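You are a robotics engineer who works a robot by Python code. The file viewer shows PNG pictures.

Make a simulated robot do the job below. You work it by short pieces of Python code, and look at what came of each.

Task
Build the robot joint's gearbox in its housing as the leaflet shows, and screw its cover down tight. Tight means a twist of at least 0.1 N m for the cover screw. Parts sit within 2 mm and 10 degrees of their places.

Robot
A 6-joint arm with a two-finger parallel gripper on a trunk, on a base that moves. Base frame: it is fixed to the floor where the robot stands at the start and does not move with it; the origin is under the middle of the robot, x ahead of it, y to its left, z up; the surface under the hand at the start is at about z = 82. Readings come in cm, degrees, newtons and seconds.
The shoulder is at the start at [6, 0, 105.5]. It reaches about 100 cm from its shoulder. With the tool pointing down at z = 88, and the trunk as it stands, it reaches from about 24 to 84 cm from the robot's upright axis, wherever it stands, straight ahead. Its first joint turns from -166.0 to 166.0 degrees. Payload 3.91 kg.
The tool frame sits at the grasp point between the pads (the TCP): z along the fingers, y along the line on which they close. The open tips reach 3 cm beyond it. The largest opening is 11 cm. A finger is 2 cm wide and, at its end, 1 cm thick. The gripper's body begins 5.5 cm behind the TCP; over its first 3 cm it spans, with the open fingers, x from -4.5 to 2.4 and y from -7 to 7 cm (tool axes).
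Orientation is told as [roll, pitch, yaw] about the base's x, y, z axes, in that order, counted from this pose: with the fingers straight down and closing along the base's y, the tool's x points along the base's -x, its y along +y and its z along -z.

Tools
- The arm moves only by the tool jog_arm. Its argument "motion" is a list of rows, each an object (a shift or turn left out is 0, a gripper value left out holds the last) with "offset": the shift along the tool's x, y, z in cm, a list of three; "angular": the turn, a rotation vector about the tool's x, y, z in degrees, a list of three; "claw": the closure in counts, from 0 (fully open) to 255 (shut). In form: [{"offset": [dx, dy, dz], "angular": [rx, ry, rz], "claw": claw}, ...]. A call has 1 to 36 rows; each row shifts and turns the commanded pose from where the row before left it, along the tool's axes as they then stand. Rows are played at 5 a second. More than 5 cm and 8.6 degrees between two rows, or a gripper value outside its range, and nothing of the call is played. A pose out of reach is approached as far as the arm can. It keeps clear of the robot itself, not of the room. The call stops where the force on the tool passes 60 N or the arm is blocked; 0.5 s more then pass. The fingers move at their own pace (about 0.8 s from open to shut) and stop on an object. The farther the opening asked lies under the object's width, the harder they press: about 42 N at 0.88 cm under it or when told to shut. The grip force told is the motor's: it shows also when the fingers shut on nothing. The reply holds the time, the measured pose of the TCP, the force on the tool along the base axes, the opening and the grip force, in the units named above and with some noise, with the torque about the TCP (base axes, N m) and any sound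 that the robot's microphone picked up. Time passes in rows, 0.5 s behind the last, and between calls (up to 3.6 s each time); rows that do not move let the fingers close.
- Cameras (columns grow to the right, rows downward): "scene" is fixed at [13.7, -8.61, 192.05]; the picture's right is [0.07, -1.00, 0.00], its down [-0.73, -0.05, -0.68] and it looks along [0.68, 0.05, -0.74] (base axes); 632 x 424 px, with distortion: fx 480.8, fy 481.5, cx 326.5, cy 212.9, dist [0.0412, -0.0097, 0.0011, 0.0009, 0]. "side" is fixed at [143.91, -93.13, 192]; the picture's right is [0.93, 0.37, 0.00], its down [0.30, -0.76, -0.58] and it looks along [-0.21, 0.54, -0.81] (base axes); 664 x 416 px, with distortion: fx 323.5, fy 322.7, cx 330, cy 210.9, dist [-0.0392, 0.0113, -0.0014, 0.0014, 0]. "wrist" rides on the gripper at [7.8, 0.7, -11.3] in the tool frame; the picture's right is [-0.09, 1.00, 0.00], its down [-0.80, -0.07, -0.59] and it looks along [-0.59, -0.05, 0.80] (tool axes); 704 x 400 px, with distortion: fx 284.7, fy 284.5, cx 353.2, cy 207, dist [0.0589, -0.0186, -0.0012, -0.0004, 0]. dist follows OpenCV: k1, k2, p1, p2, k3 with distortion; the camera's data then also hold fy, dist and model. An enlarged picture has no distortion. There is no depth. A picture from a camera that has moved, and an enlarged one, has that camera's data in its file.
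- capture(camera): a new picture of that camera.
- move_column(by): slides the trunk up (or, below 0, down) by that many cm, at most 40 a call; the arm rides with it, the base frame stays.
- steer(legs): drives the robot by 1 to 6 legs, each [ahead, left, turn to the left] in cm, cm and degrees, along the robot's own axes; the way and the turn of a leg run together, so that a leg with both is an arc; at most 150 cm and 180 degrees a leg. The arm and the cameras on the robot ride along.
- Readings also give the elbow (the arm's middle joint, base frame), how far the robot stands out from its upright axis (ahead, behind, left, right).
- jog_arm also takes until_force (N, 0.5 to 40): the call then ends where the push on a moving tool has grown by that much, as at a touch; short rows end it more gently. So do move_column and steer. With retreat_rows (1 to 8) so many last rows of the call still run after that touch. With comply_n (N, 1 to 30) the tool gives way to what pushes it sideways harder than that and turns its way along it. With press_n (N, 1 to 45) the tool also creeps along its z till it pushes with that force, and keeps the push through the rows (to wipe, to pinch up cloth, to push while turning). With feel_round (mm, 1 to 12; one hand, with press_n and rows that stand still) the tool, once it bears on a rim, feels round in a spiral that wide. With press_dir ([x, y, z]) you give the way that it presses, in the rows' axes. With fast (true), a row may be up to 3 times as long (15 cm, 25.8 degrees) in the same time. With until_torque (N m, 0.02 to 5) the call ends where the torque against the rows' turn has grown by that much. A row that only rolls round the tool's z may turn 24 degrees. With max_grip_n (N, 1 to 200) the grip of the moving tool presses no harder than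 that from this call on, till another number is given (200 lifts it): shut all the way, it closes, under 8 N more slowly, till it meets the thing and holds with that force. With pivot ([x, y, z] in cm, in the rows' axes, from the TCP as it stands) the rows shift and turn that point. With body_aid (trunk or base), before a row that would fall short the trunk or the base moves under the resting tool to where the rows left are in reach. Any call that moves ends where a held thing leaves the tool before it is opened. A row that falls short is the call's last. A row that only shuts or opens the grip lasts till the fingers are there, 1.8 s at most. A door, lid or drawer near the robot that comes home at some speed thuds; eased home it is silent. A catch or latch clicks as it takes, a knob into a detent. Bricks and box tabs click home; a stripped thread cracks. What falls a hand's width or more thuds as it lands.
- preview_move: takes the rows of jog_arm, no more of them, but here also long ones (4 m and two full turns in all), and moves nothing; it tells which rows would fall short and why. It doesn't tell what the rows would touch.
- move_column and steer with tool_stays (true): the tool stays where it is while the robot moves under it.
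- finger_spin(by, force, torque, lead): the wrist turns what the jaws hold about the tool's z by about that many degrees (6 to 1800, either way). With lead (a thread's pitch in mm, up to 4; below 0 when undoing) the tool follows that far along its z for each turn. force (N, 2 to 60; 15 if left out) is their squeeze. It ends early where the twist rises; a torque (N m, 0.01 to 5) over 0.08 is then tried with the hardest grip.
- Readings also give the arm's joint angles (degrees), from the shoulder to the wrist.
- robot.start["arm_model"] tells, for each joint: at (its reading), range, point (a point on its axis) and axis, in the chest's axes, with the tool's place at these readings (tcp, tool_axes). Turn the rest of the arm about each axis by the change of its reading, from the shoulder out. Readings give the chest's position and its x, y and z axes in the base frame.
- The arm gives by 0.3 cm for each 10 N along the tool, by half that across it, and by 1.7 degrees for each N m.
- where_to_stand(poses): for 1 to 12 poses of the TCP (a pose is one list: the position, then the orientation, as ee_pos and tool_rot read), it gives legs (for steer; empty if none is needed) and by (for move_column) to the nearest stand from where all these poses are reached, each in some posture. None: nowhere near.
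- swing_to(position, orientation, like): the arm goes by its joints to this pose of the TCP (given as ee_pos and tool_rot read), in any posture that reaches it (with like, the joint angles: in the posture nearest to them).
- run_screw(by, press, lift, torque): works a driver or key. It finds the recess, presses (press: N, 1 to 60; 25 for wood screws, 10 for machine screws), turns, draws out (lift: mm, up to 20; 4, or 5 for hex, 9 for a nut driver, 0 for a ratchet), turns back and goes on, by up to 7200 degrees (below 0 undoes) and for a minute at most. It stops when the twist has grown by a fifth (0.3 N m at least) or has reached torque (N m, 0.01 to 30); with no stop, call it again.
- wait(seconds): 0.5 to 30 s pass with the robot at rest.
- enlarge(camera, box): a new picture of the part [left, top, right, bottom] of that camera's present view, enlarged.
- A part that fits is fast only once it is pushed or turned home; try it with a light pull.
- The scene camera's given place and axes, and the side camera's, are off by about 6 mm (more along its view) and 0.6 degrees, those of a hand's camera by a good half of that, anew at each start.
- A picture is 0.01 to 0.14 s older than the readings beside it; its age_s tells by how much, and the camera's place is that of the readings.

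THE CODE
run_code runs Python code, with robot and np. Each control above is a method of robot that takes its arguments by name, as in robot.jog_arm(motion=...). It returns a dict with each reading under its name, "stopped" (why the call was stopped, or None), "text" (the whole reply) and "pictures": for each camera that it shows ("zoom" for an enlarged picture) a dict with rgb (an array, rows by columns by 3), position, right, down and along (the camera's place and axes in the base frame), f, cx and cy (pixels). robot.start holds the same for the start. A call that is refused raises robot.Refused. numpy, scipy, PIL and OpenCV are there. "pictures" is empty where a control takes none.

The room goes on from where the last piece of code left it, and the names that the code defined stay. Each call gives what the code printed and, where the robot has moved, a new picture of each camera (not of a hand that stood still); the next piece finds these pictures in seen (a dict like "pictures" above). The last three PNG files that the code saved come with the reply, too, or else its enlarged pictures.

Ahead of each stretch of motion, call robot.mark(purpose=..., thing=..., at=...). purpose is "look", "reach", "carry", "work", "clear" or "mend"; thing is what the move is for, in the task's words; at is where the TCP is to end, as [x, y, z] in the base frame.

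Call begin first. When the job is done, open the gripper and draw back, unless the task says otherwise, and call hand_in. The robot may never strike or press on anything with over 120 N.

Request:
begin()

```text
The code runs in /workdir/runs/start0.
time_s: 0.0
ee_pos: [34.63, 34.49, 106.6]
tool_rot: [-0.1, 0.0, -0.1]
ft_force: [0.0, -0.2, -0.5]
torque: [0.01, 0.02, -0.01]
width: 10.99
gripper_force: 0.0
joint angles: [-58.6, 24.9, 0.0, 89.4, 0.0, 65.6, 58.6]
elbow: [13.47, 11.52, 146.57]
trunk travel left (down, up): [-47.0, 7.0]
robot x, y, heading: [-0.14, -0.07, 0.1]
stands out: [39.6, 28.0, 43.5, 28.0]
chest position: [0.05, 0.14, 105.53]
chest axes: [[1.0, 0.0, -0.0003], [0.0, 1.0, -0.0011], [0.0003, 0.0011, 1.0]]
at 0 s; pictures: scene, wrist, side
```

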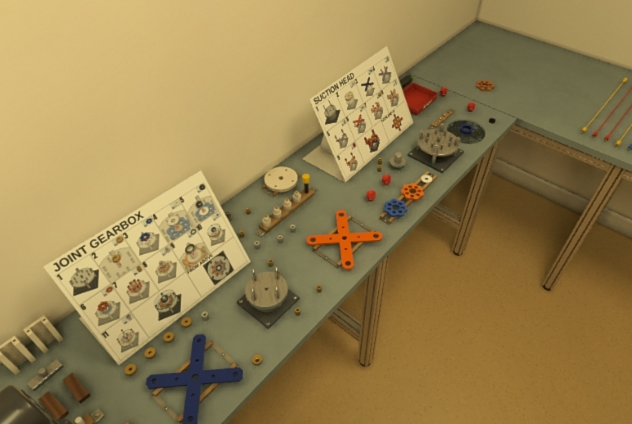

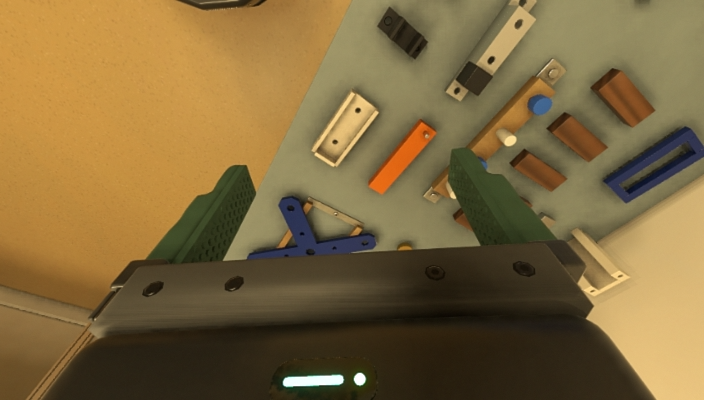

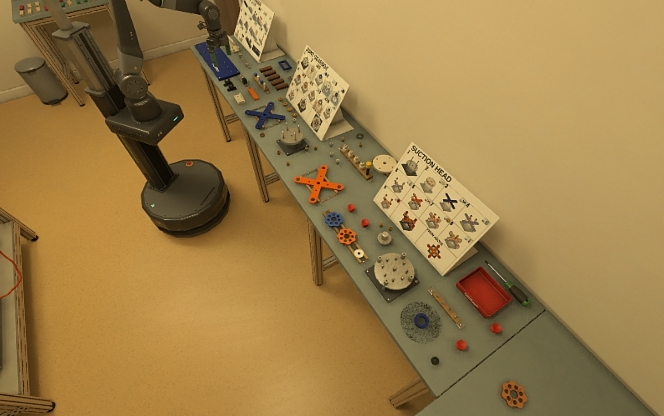

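```python
import numpy as np
from PIL import Image
print(robot.start.keys())
print(robot.start['arm_model'])
def zoom(cam, box, name=None):
    r = robot.enlarge(camera=cam, box=box)
    p = r['pictures']['zoom']
    if name: Image.fromarray(p['rgb']).save(name)
    return p
p = zoom('scene',[35,160,265,370],'leaf.png')
print({k:v for k,v in p.items() if k!='rgb'}, p['rgb'].shape)
p = zoom('scene',[110,150,400,424],'parts.png')
```

```text
dict_keys(['stopped', 'text', 'time_s', 'ee_pos', 'tool_rot', 'ft_force', 'torque', 'width', 'gripper_force', 'joint angles', 'elbow', 'trunk travel left (down, up)', 'robot x, y, heading', 'stands out', 'chest position', 'chest axes', 'pictures', 'arm_model'])
{'at': [-58.64, 24.95, 0.0, 89.43, 0.0, 65.63, 58.63], 'range': [[-164.0, 164.0], [-84.0, 118.0], [0.0, 0.0], [2.0, 152.0], [-164.0, 164.0], [-115.0, 115.0], [-172.0, 172.0]], 'point': [[5.97, -0.1, -17.99], [5.97, -0.12, 0.01], [8.8, 4.51, 11.72], [13.04, 11.45, 41.13], [17.43, 18.66, 31.83], [34.59, 34.32, 21.75], [34.6, 34.33, 14.75]], 'axis': [[0.0003, 0.0011, -1.0], [-0.8539, 0.5205, 0.0004], [0.0, 0.0, 0.0], [-0.8539, 0.5205, 0.0004], [0.4742, 0.7782, -0.4117], [-0.8539, 0.5205, 0.0003], [0.0003, 0.0011, -1.0]], 'slides': [False, False, False, False, False, False, False], 'tcp': [34.6, 34.34, 1.25], 'tool_axes': [[-1.0, -0.0001, -0.0003], [-0.0001, 1.0, 0.0011], [0.0003, 0.0011, -1.0]]}
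{'position': array([ 13.7 ,  -8.61, 192.05]), 'right': array([ 0.0692, -0.9976,  0.    ]), 'down': array([-0.7341, -0.0509, -0.6771]), 'along': array([ 0.6755,  0.0468, -0.7359]), 'f': 970.3, 'cx': 651.4, 'cy': 106.5, 'age_s': 0.112} (421, 632, 3)
at 0 s; pictures: leaf.png, parts.png
```

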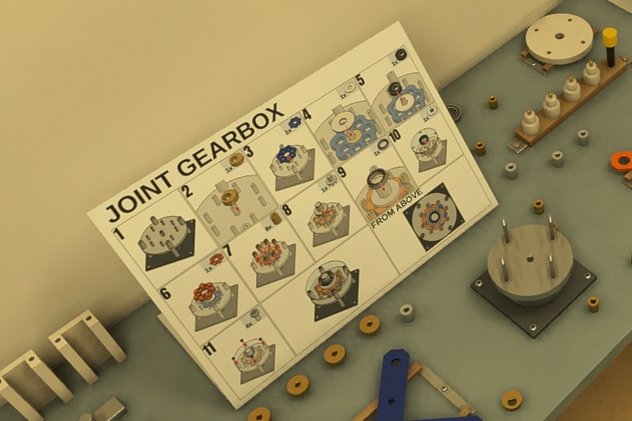

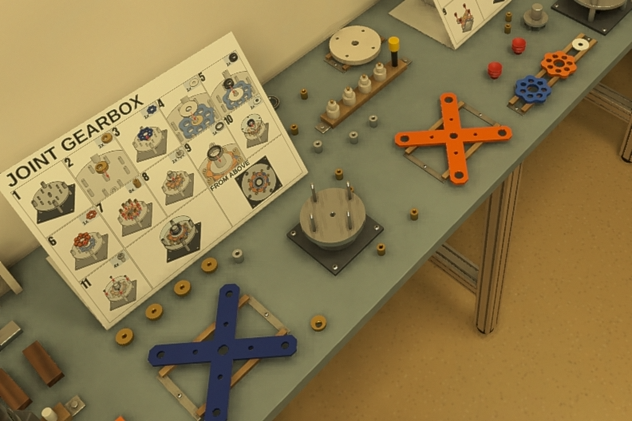

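```python
def zs(cam, cx, cy, k=6, name=None, up=2):
    W,H = {'scene':(632,424),'side':(664,416),'wrist':(704,400)}[cam]
    w,h = W/k, H/k
    l=min(max(0,cx-w/2),W-w); t=min(max(0,cy-h/2),H-h)
    p = zoom(cam,[l,t,l+w,t+h])
    if name:
        im=Image.fromarray(p['rgb']); im=im.resize((im.width*up,im.height*up),Image.LANCZOS); im.save(name)
    return p
a=zs('scene',105,272,6,'a.png'); b=zs('scene',178,225,6,'b.png'); c=zs('scene',130,310,6,'c.png')
```

```text
at 0 s; pictures: a.png, b.png, c.png
```

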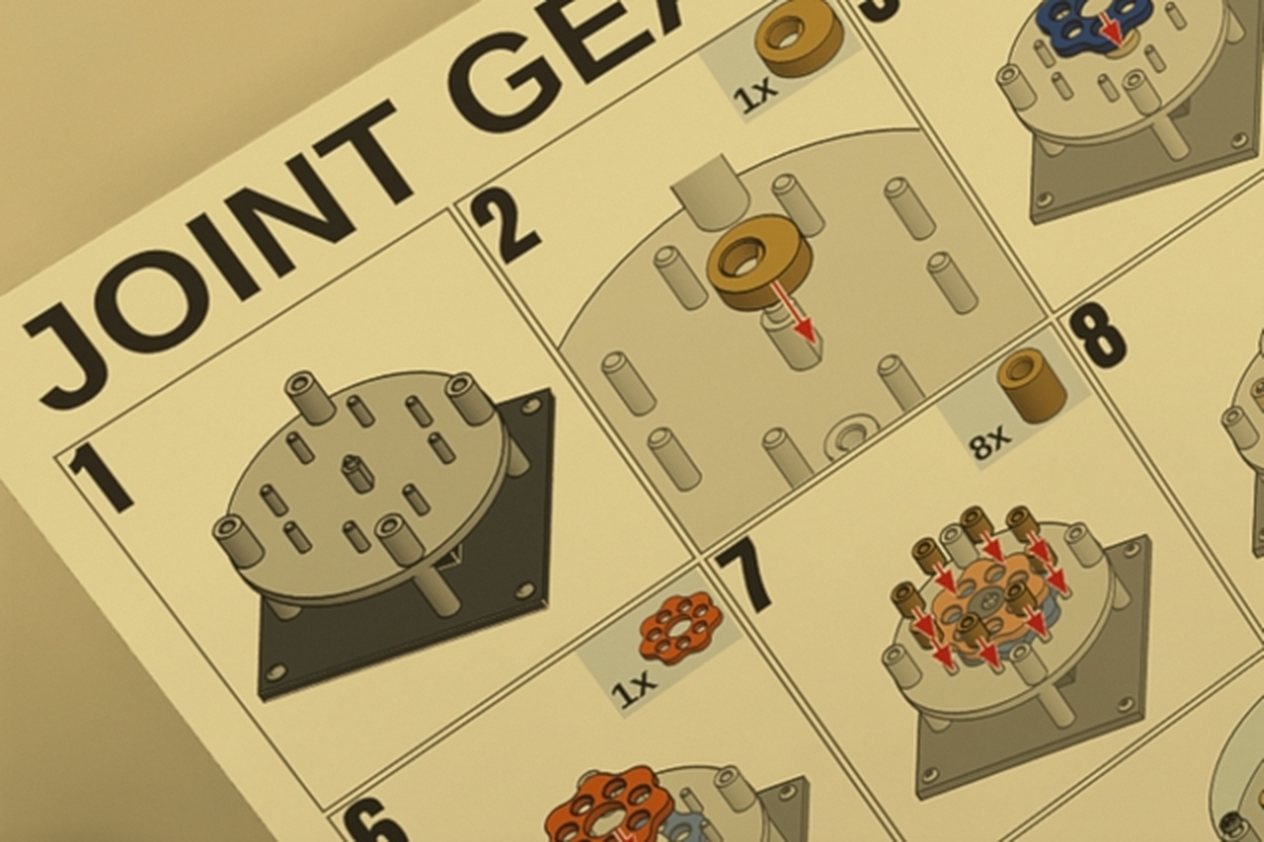

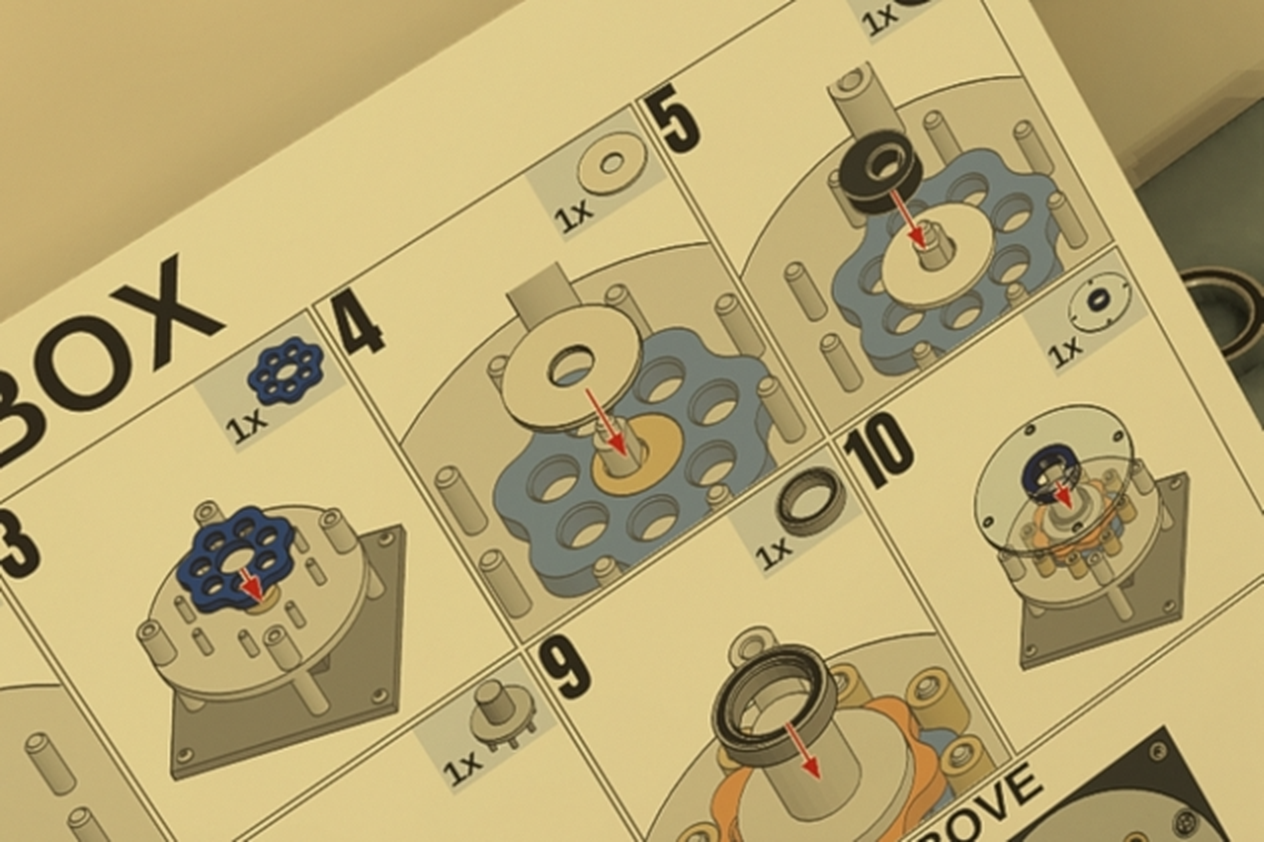

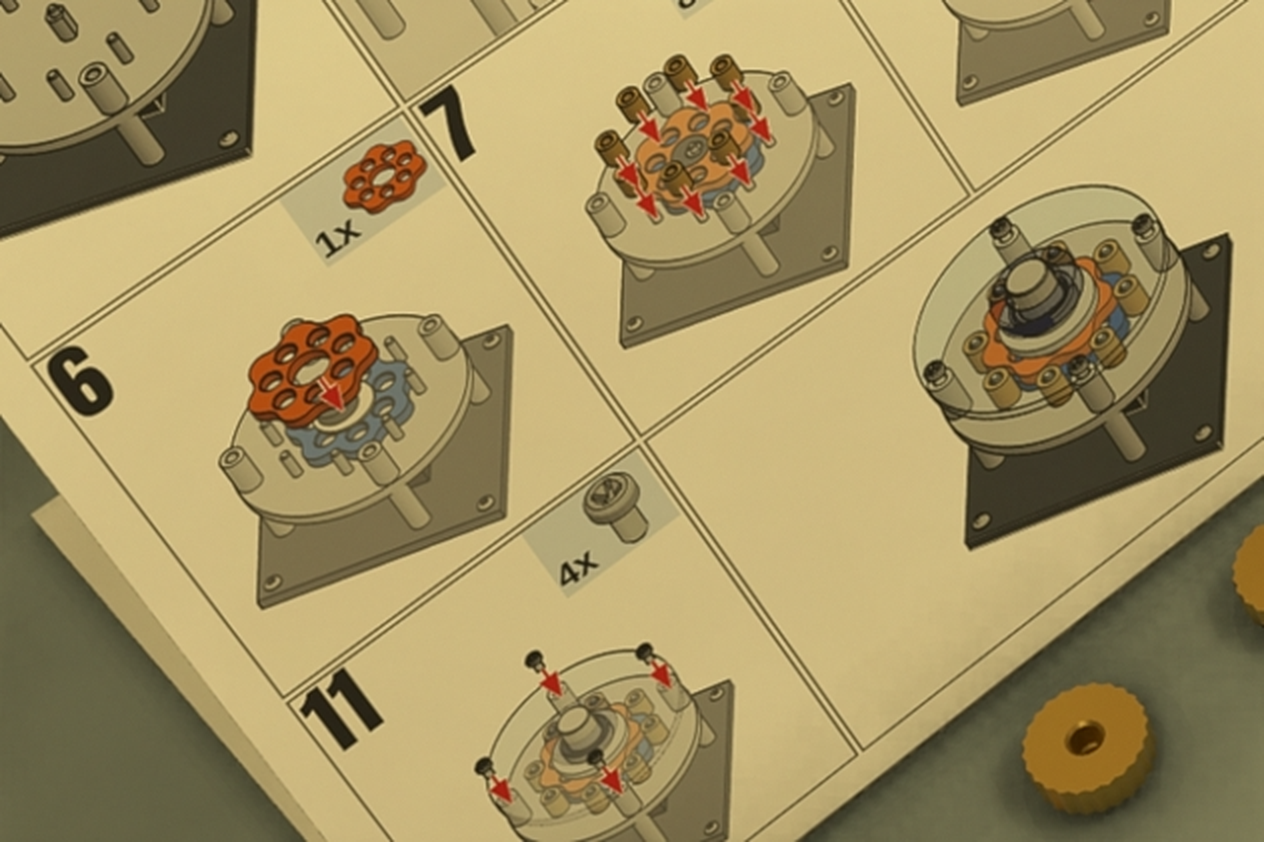

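```python
a=zs('scene',200,265,6,'a.png'); b=zs('scene',438,140,6,'b.png'); c=zs('scene',405,185,6,'c.png')
```

```text
at 0 s; pictures: a.png, b.png, c.png
```

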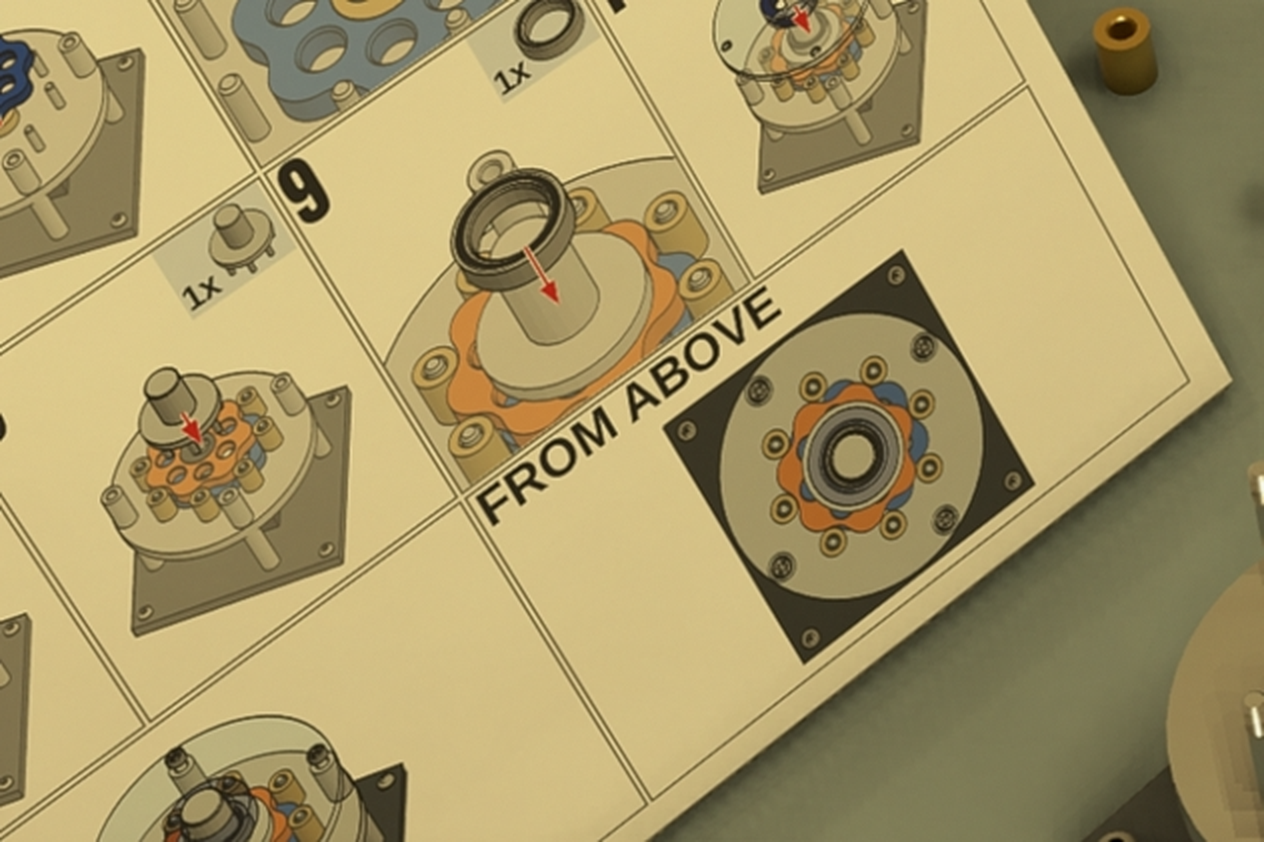

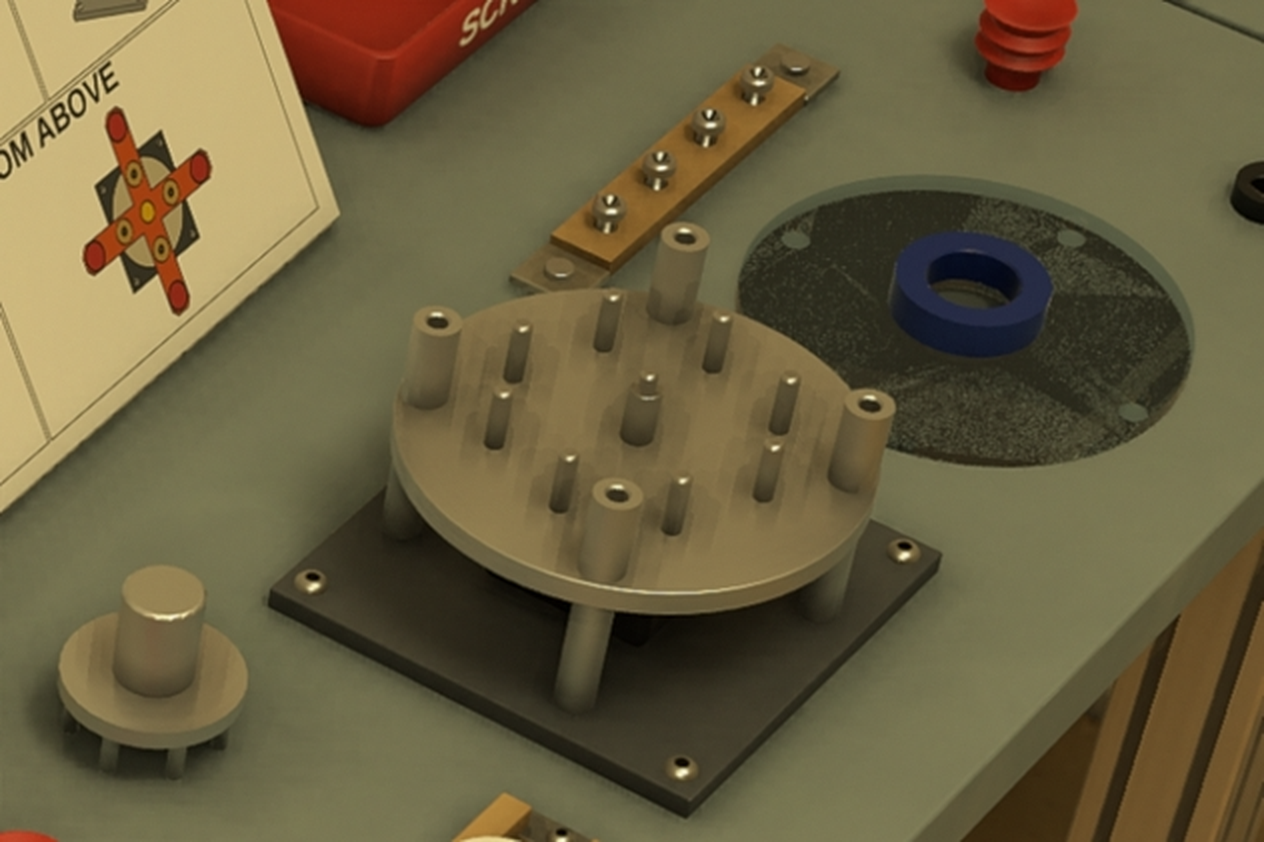

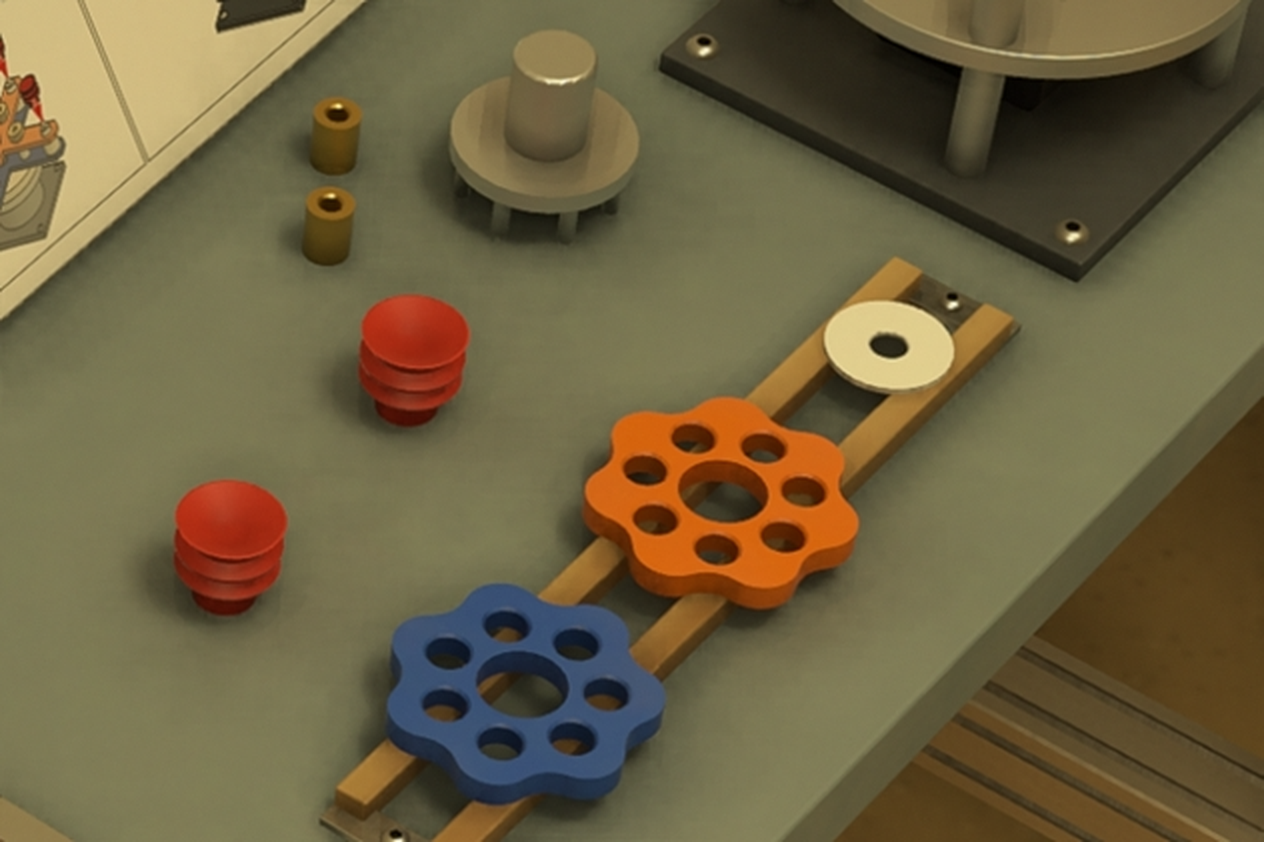

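```python
a=zs('side',400,280,6,'a.png'); b=zs('side',355,228,6,'b.png'); c=zs('side',470,320,4,'c.png')
```

```text
at 0 s; pictures: a.png, b.png, c.png
```

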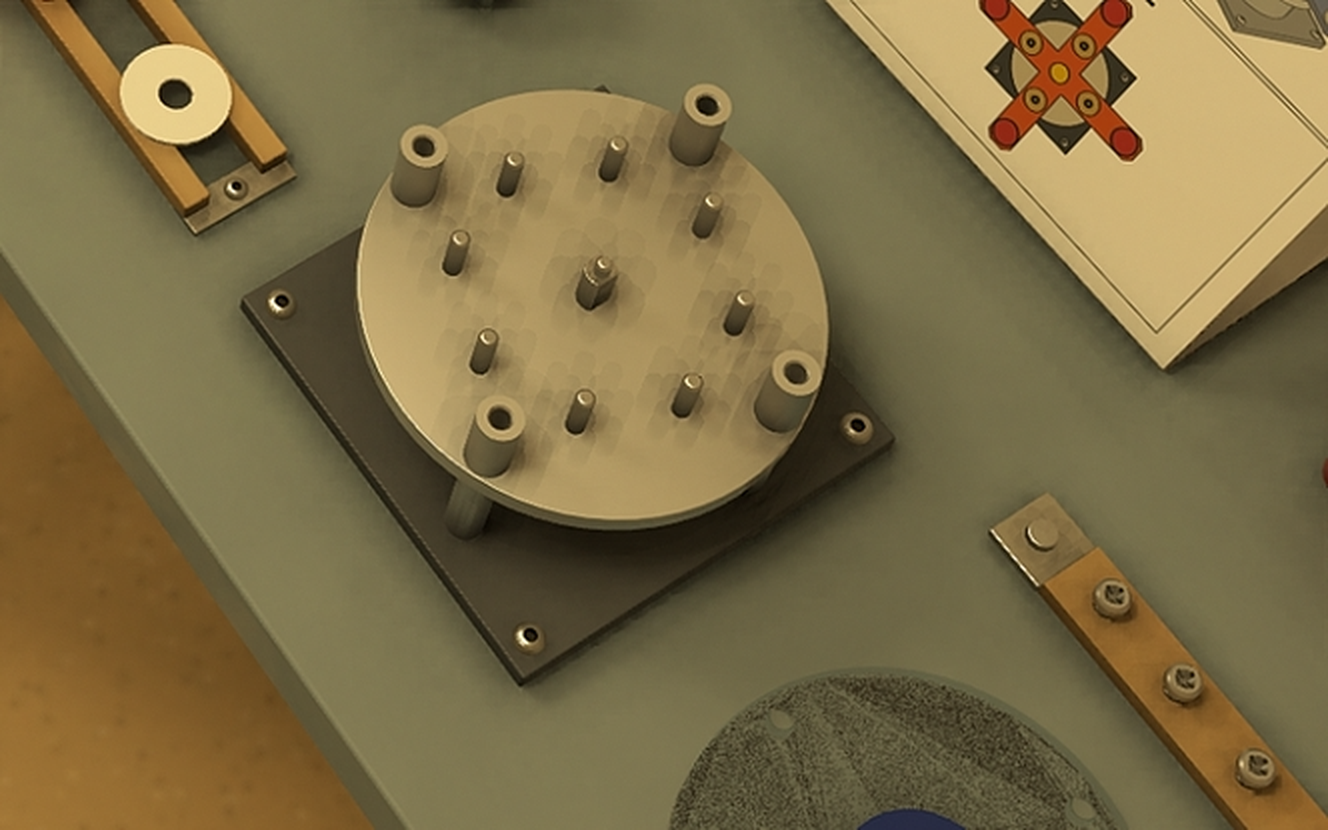

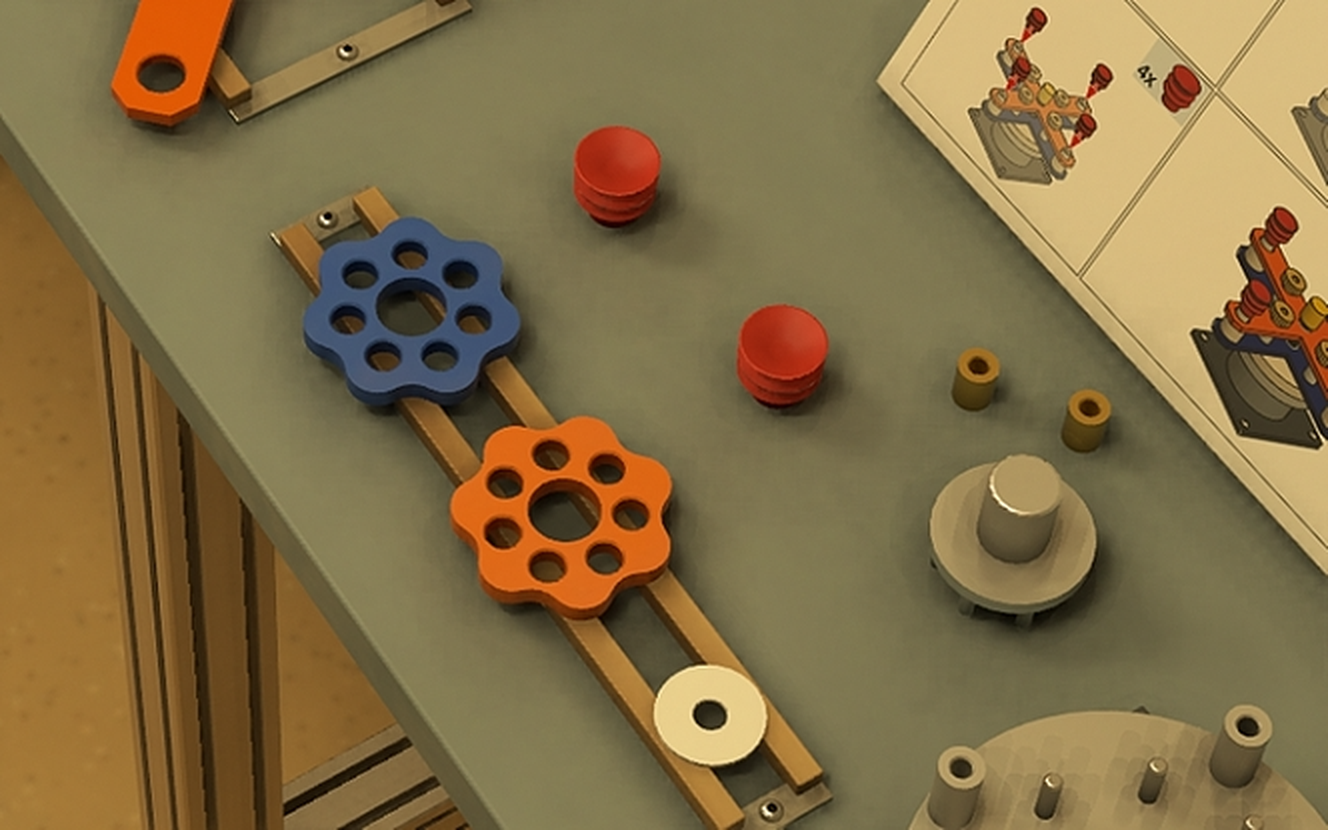

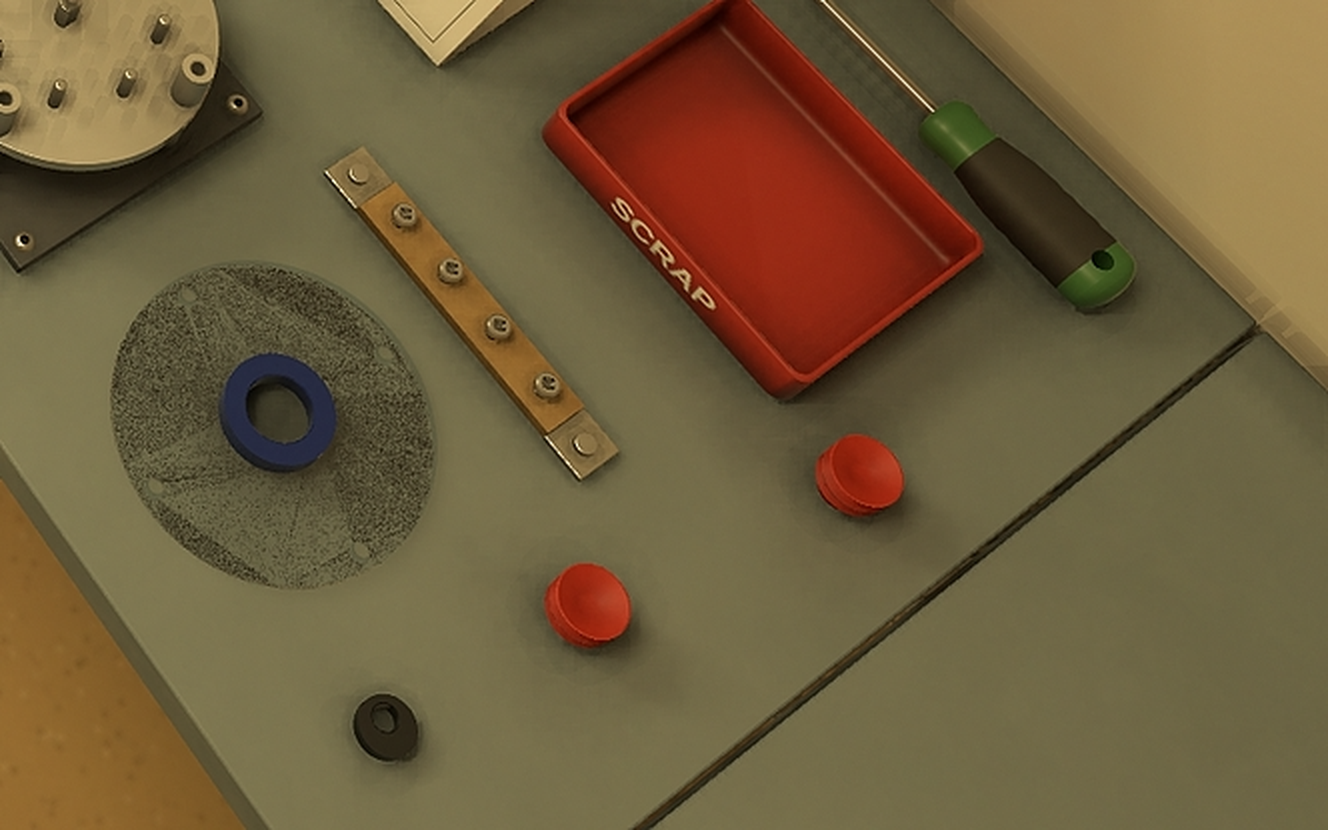

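```python
a=zs('scene',255,230,6,'a.png'); b=zs('scene',285,290,6,'b.png'); c=zs('scene',220,350,5,'c.png')
```

```text
at 0 s; pictures: a.png, b.png, c.png
```

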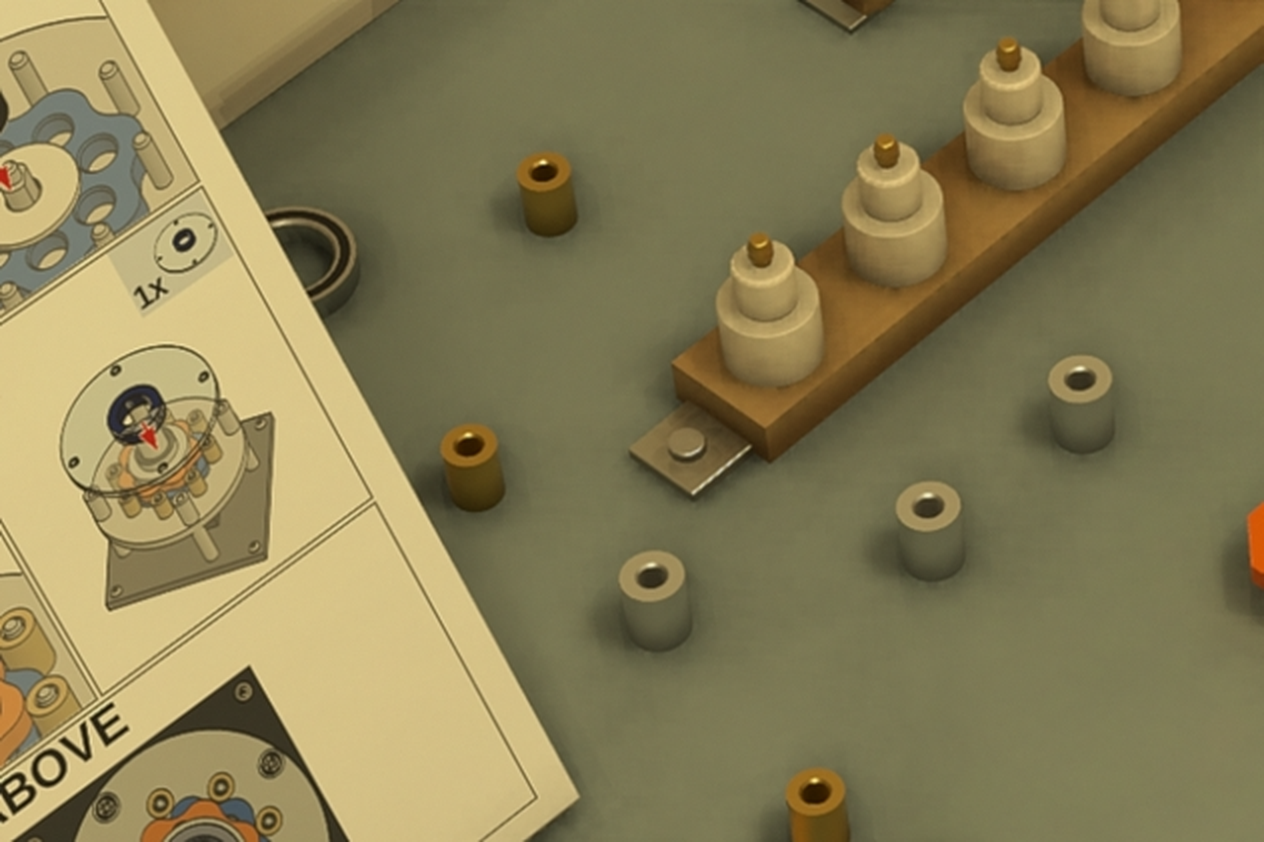

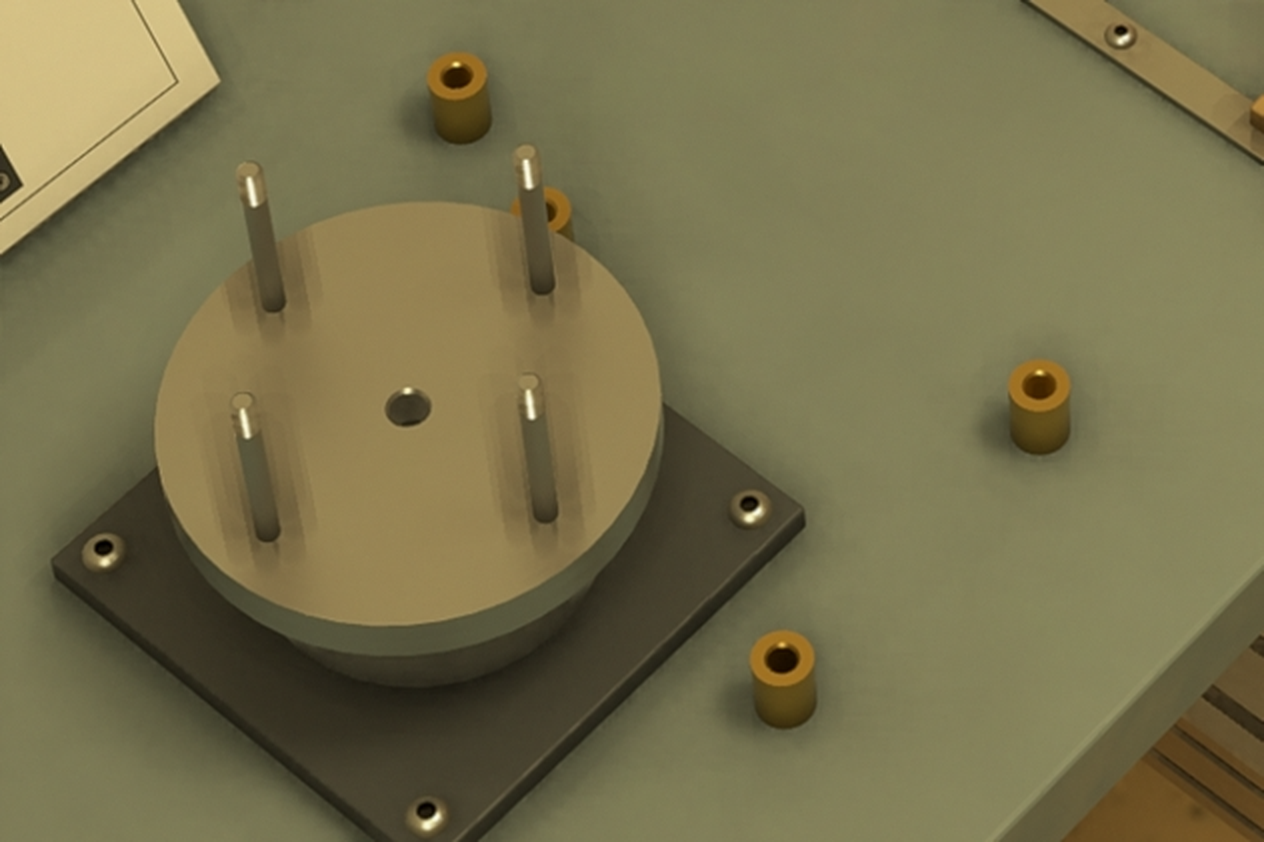

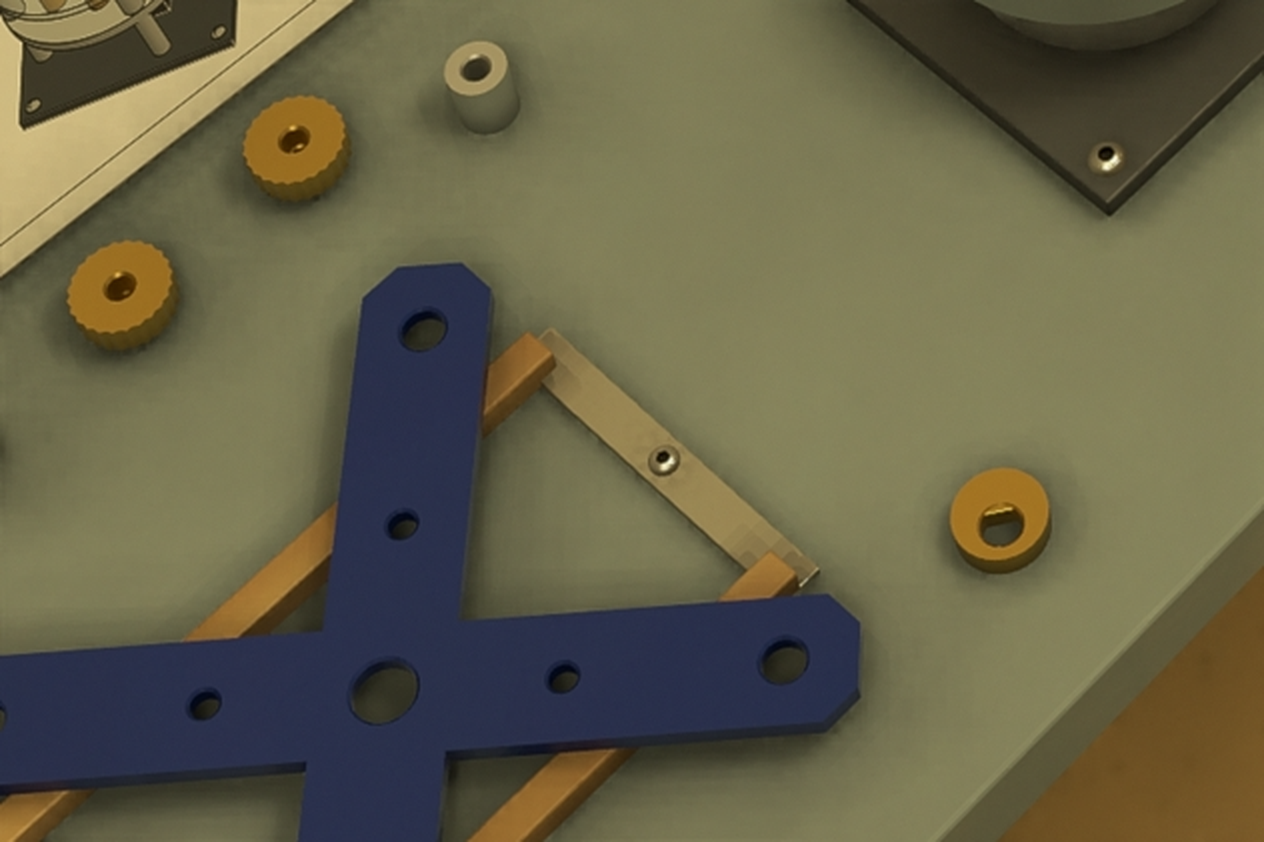

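```python
a=zs('side',345,155,6,'a.png'); b=zs('side',285,130,6,'b.png'); c=zs('side',480,280,6,'c.png')
```

```text
at 0 s; pictures: a.png, b.png, c.png
```

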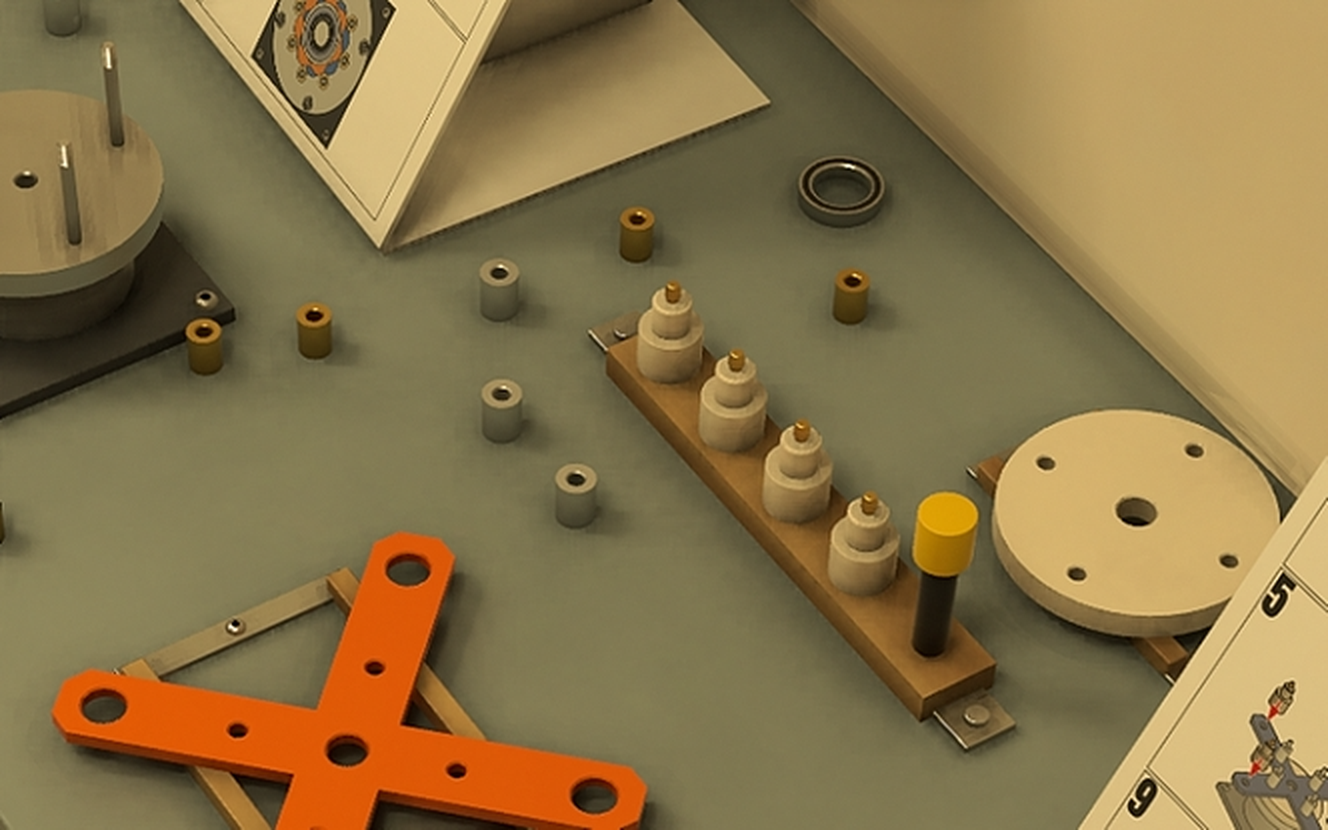

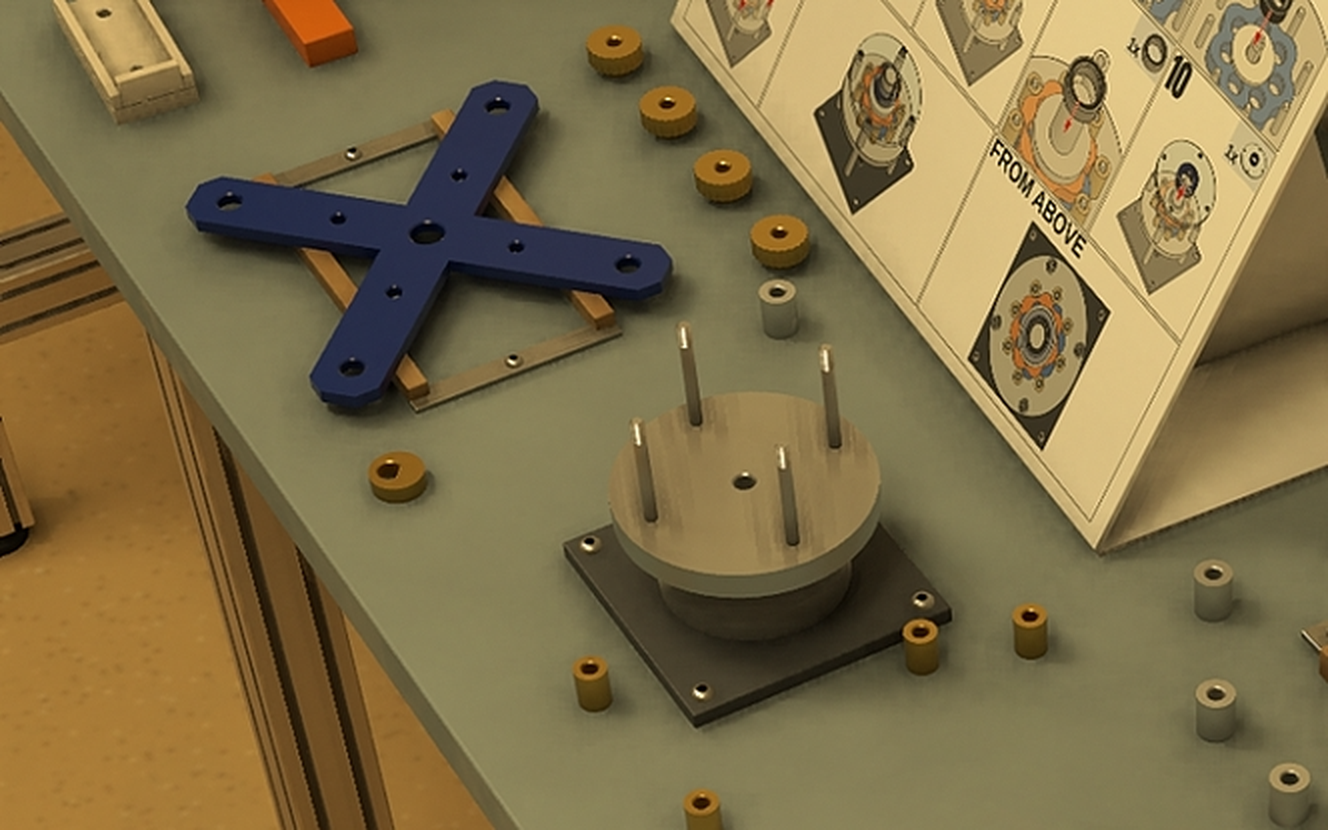

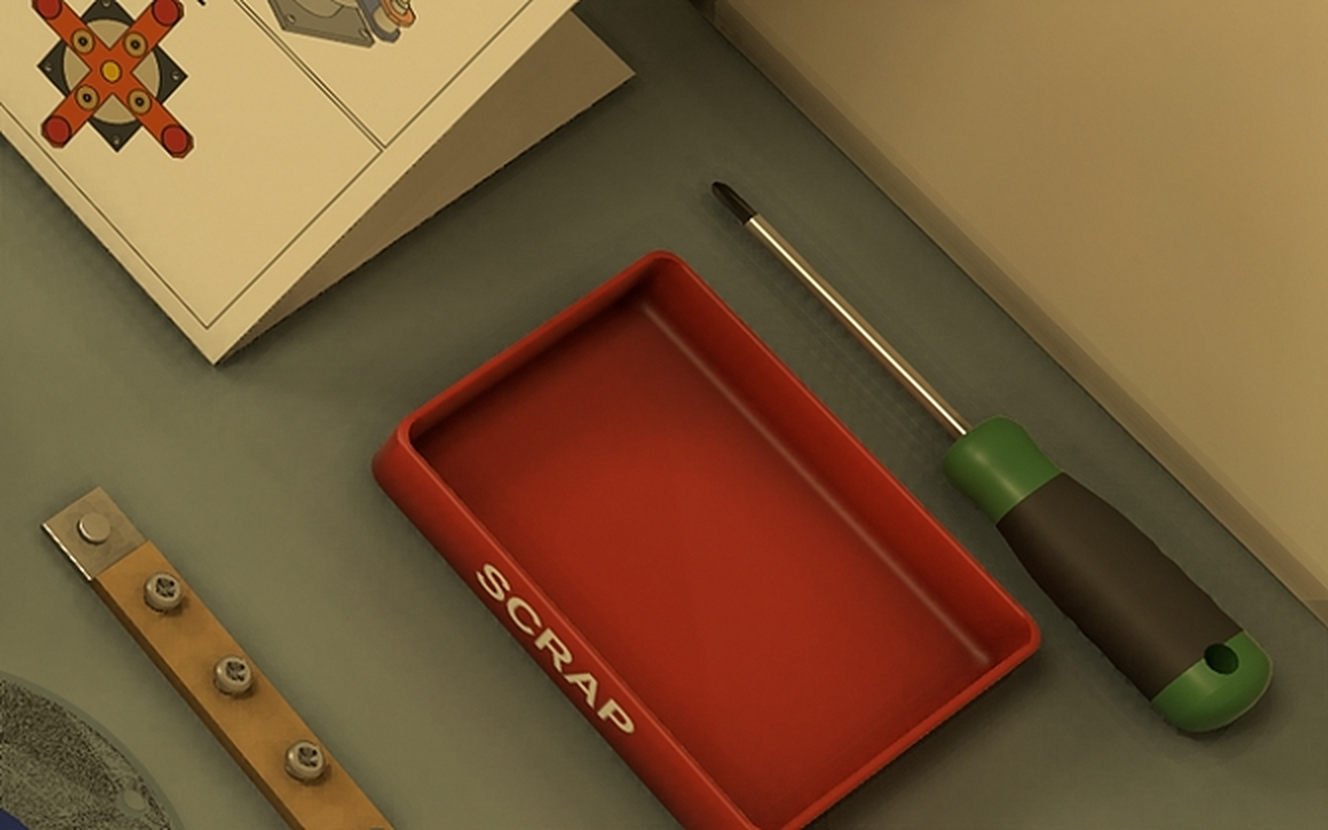

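```python
a=zs('side',513,385,6,'a.png'); b=zs('scene',480,100,6,'b.png'); c=zs('side',250,70,4,'c.png')
```

```text
at 0 s; pictures: a.png, b.png, c.png
```

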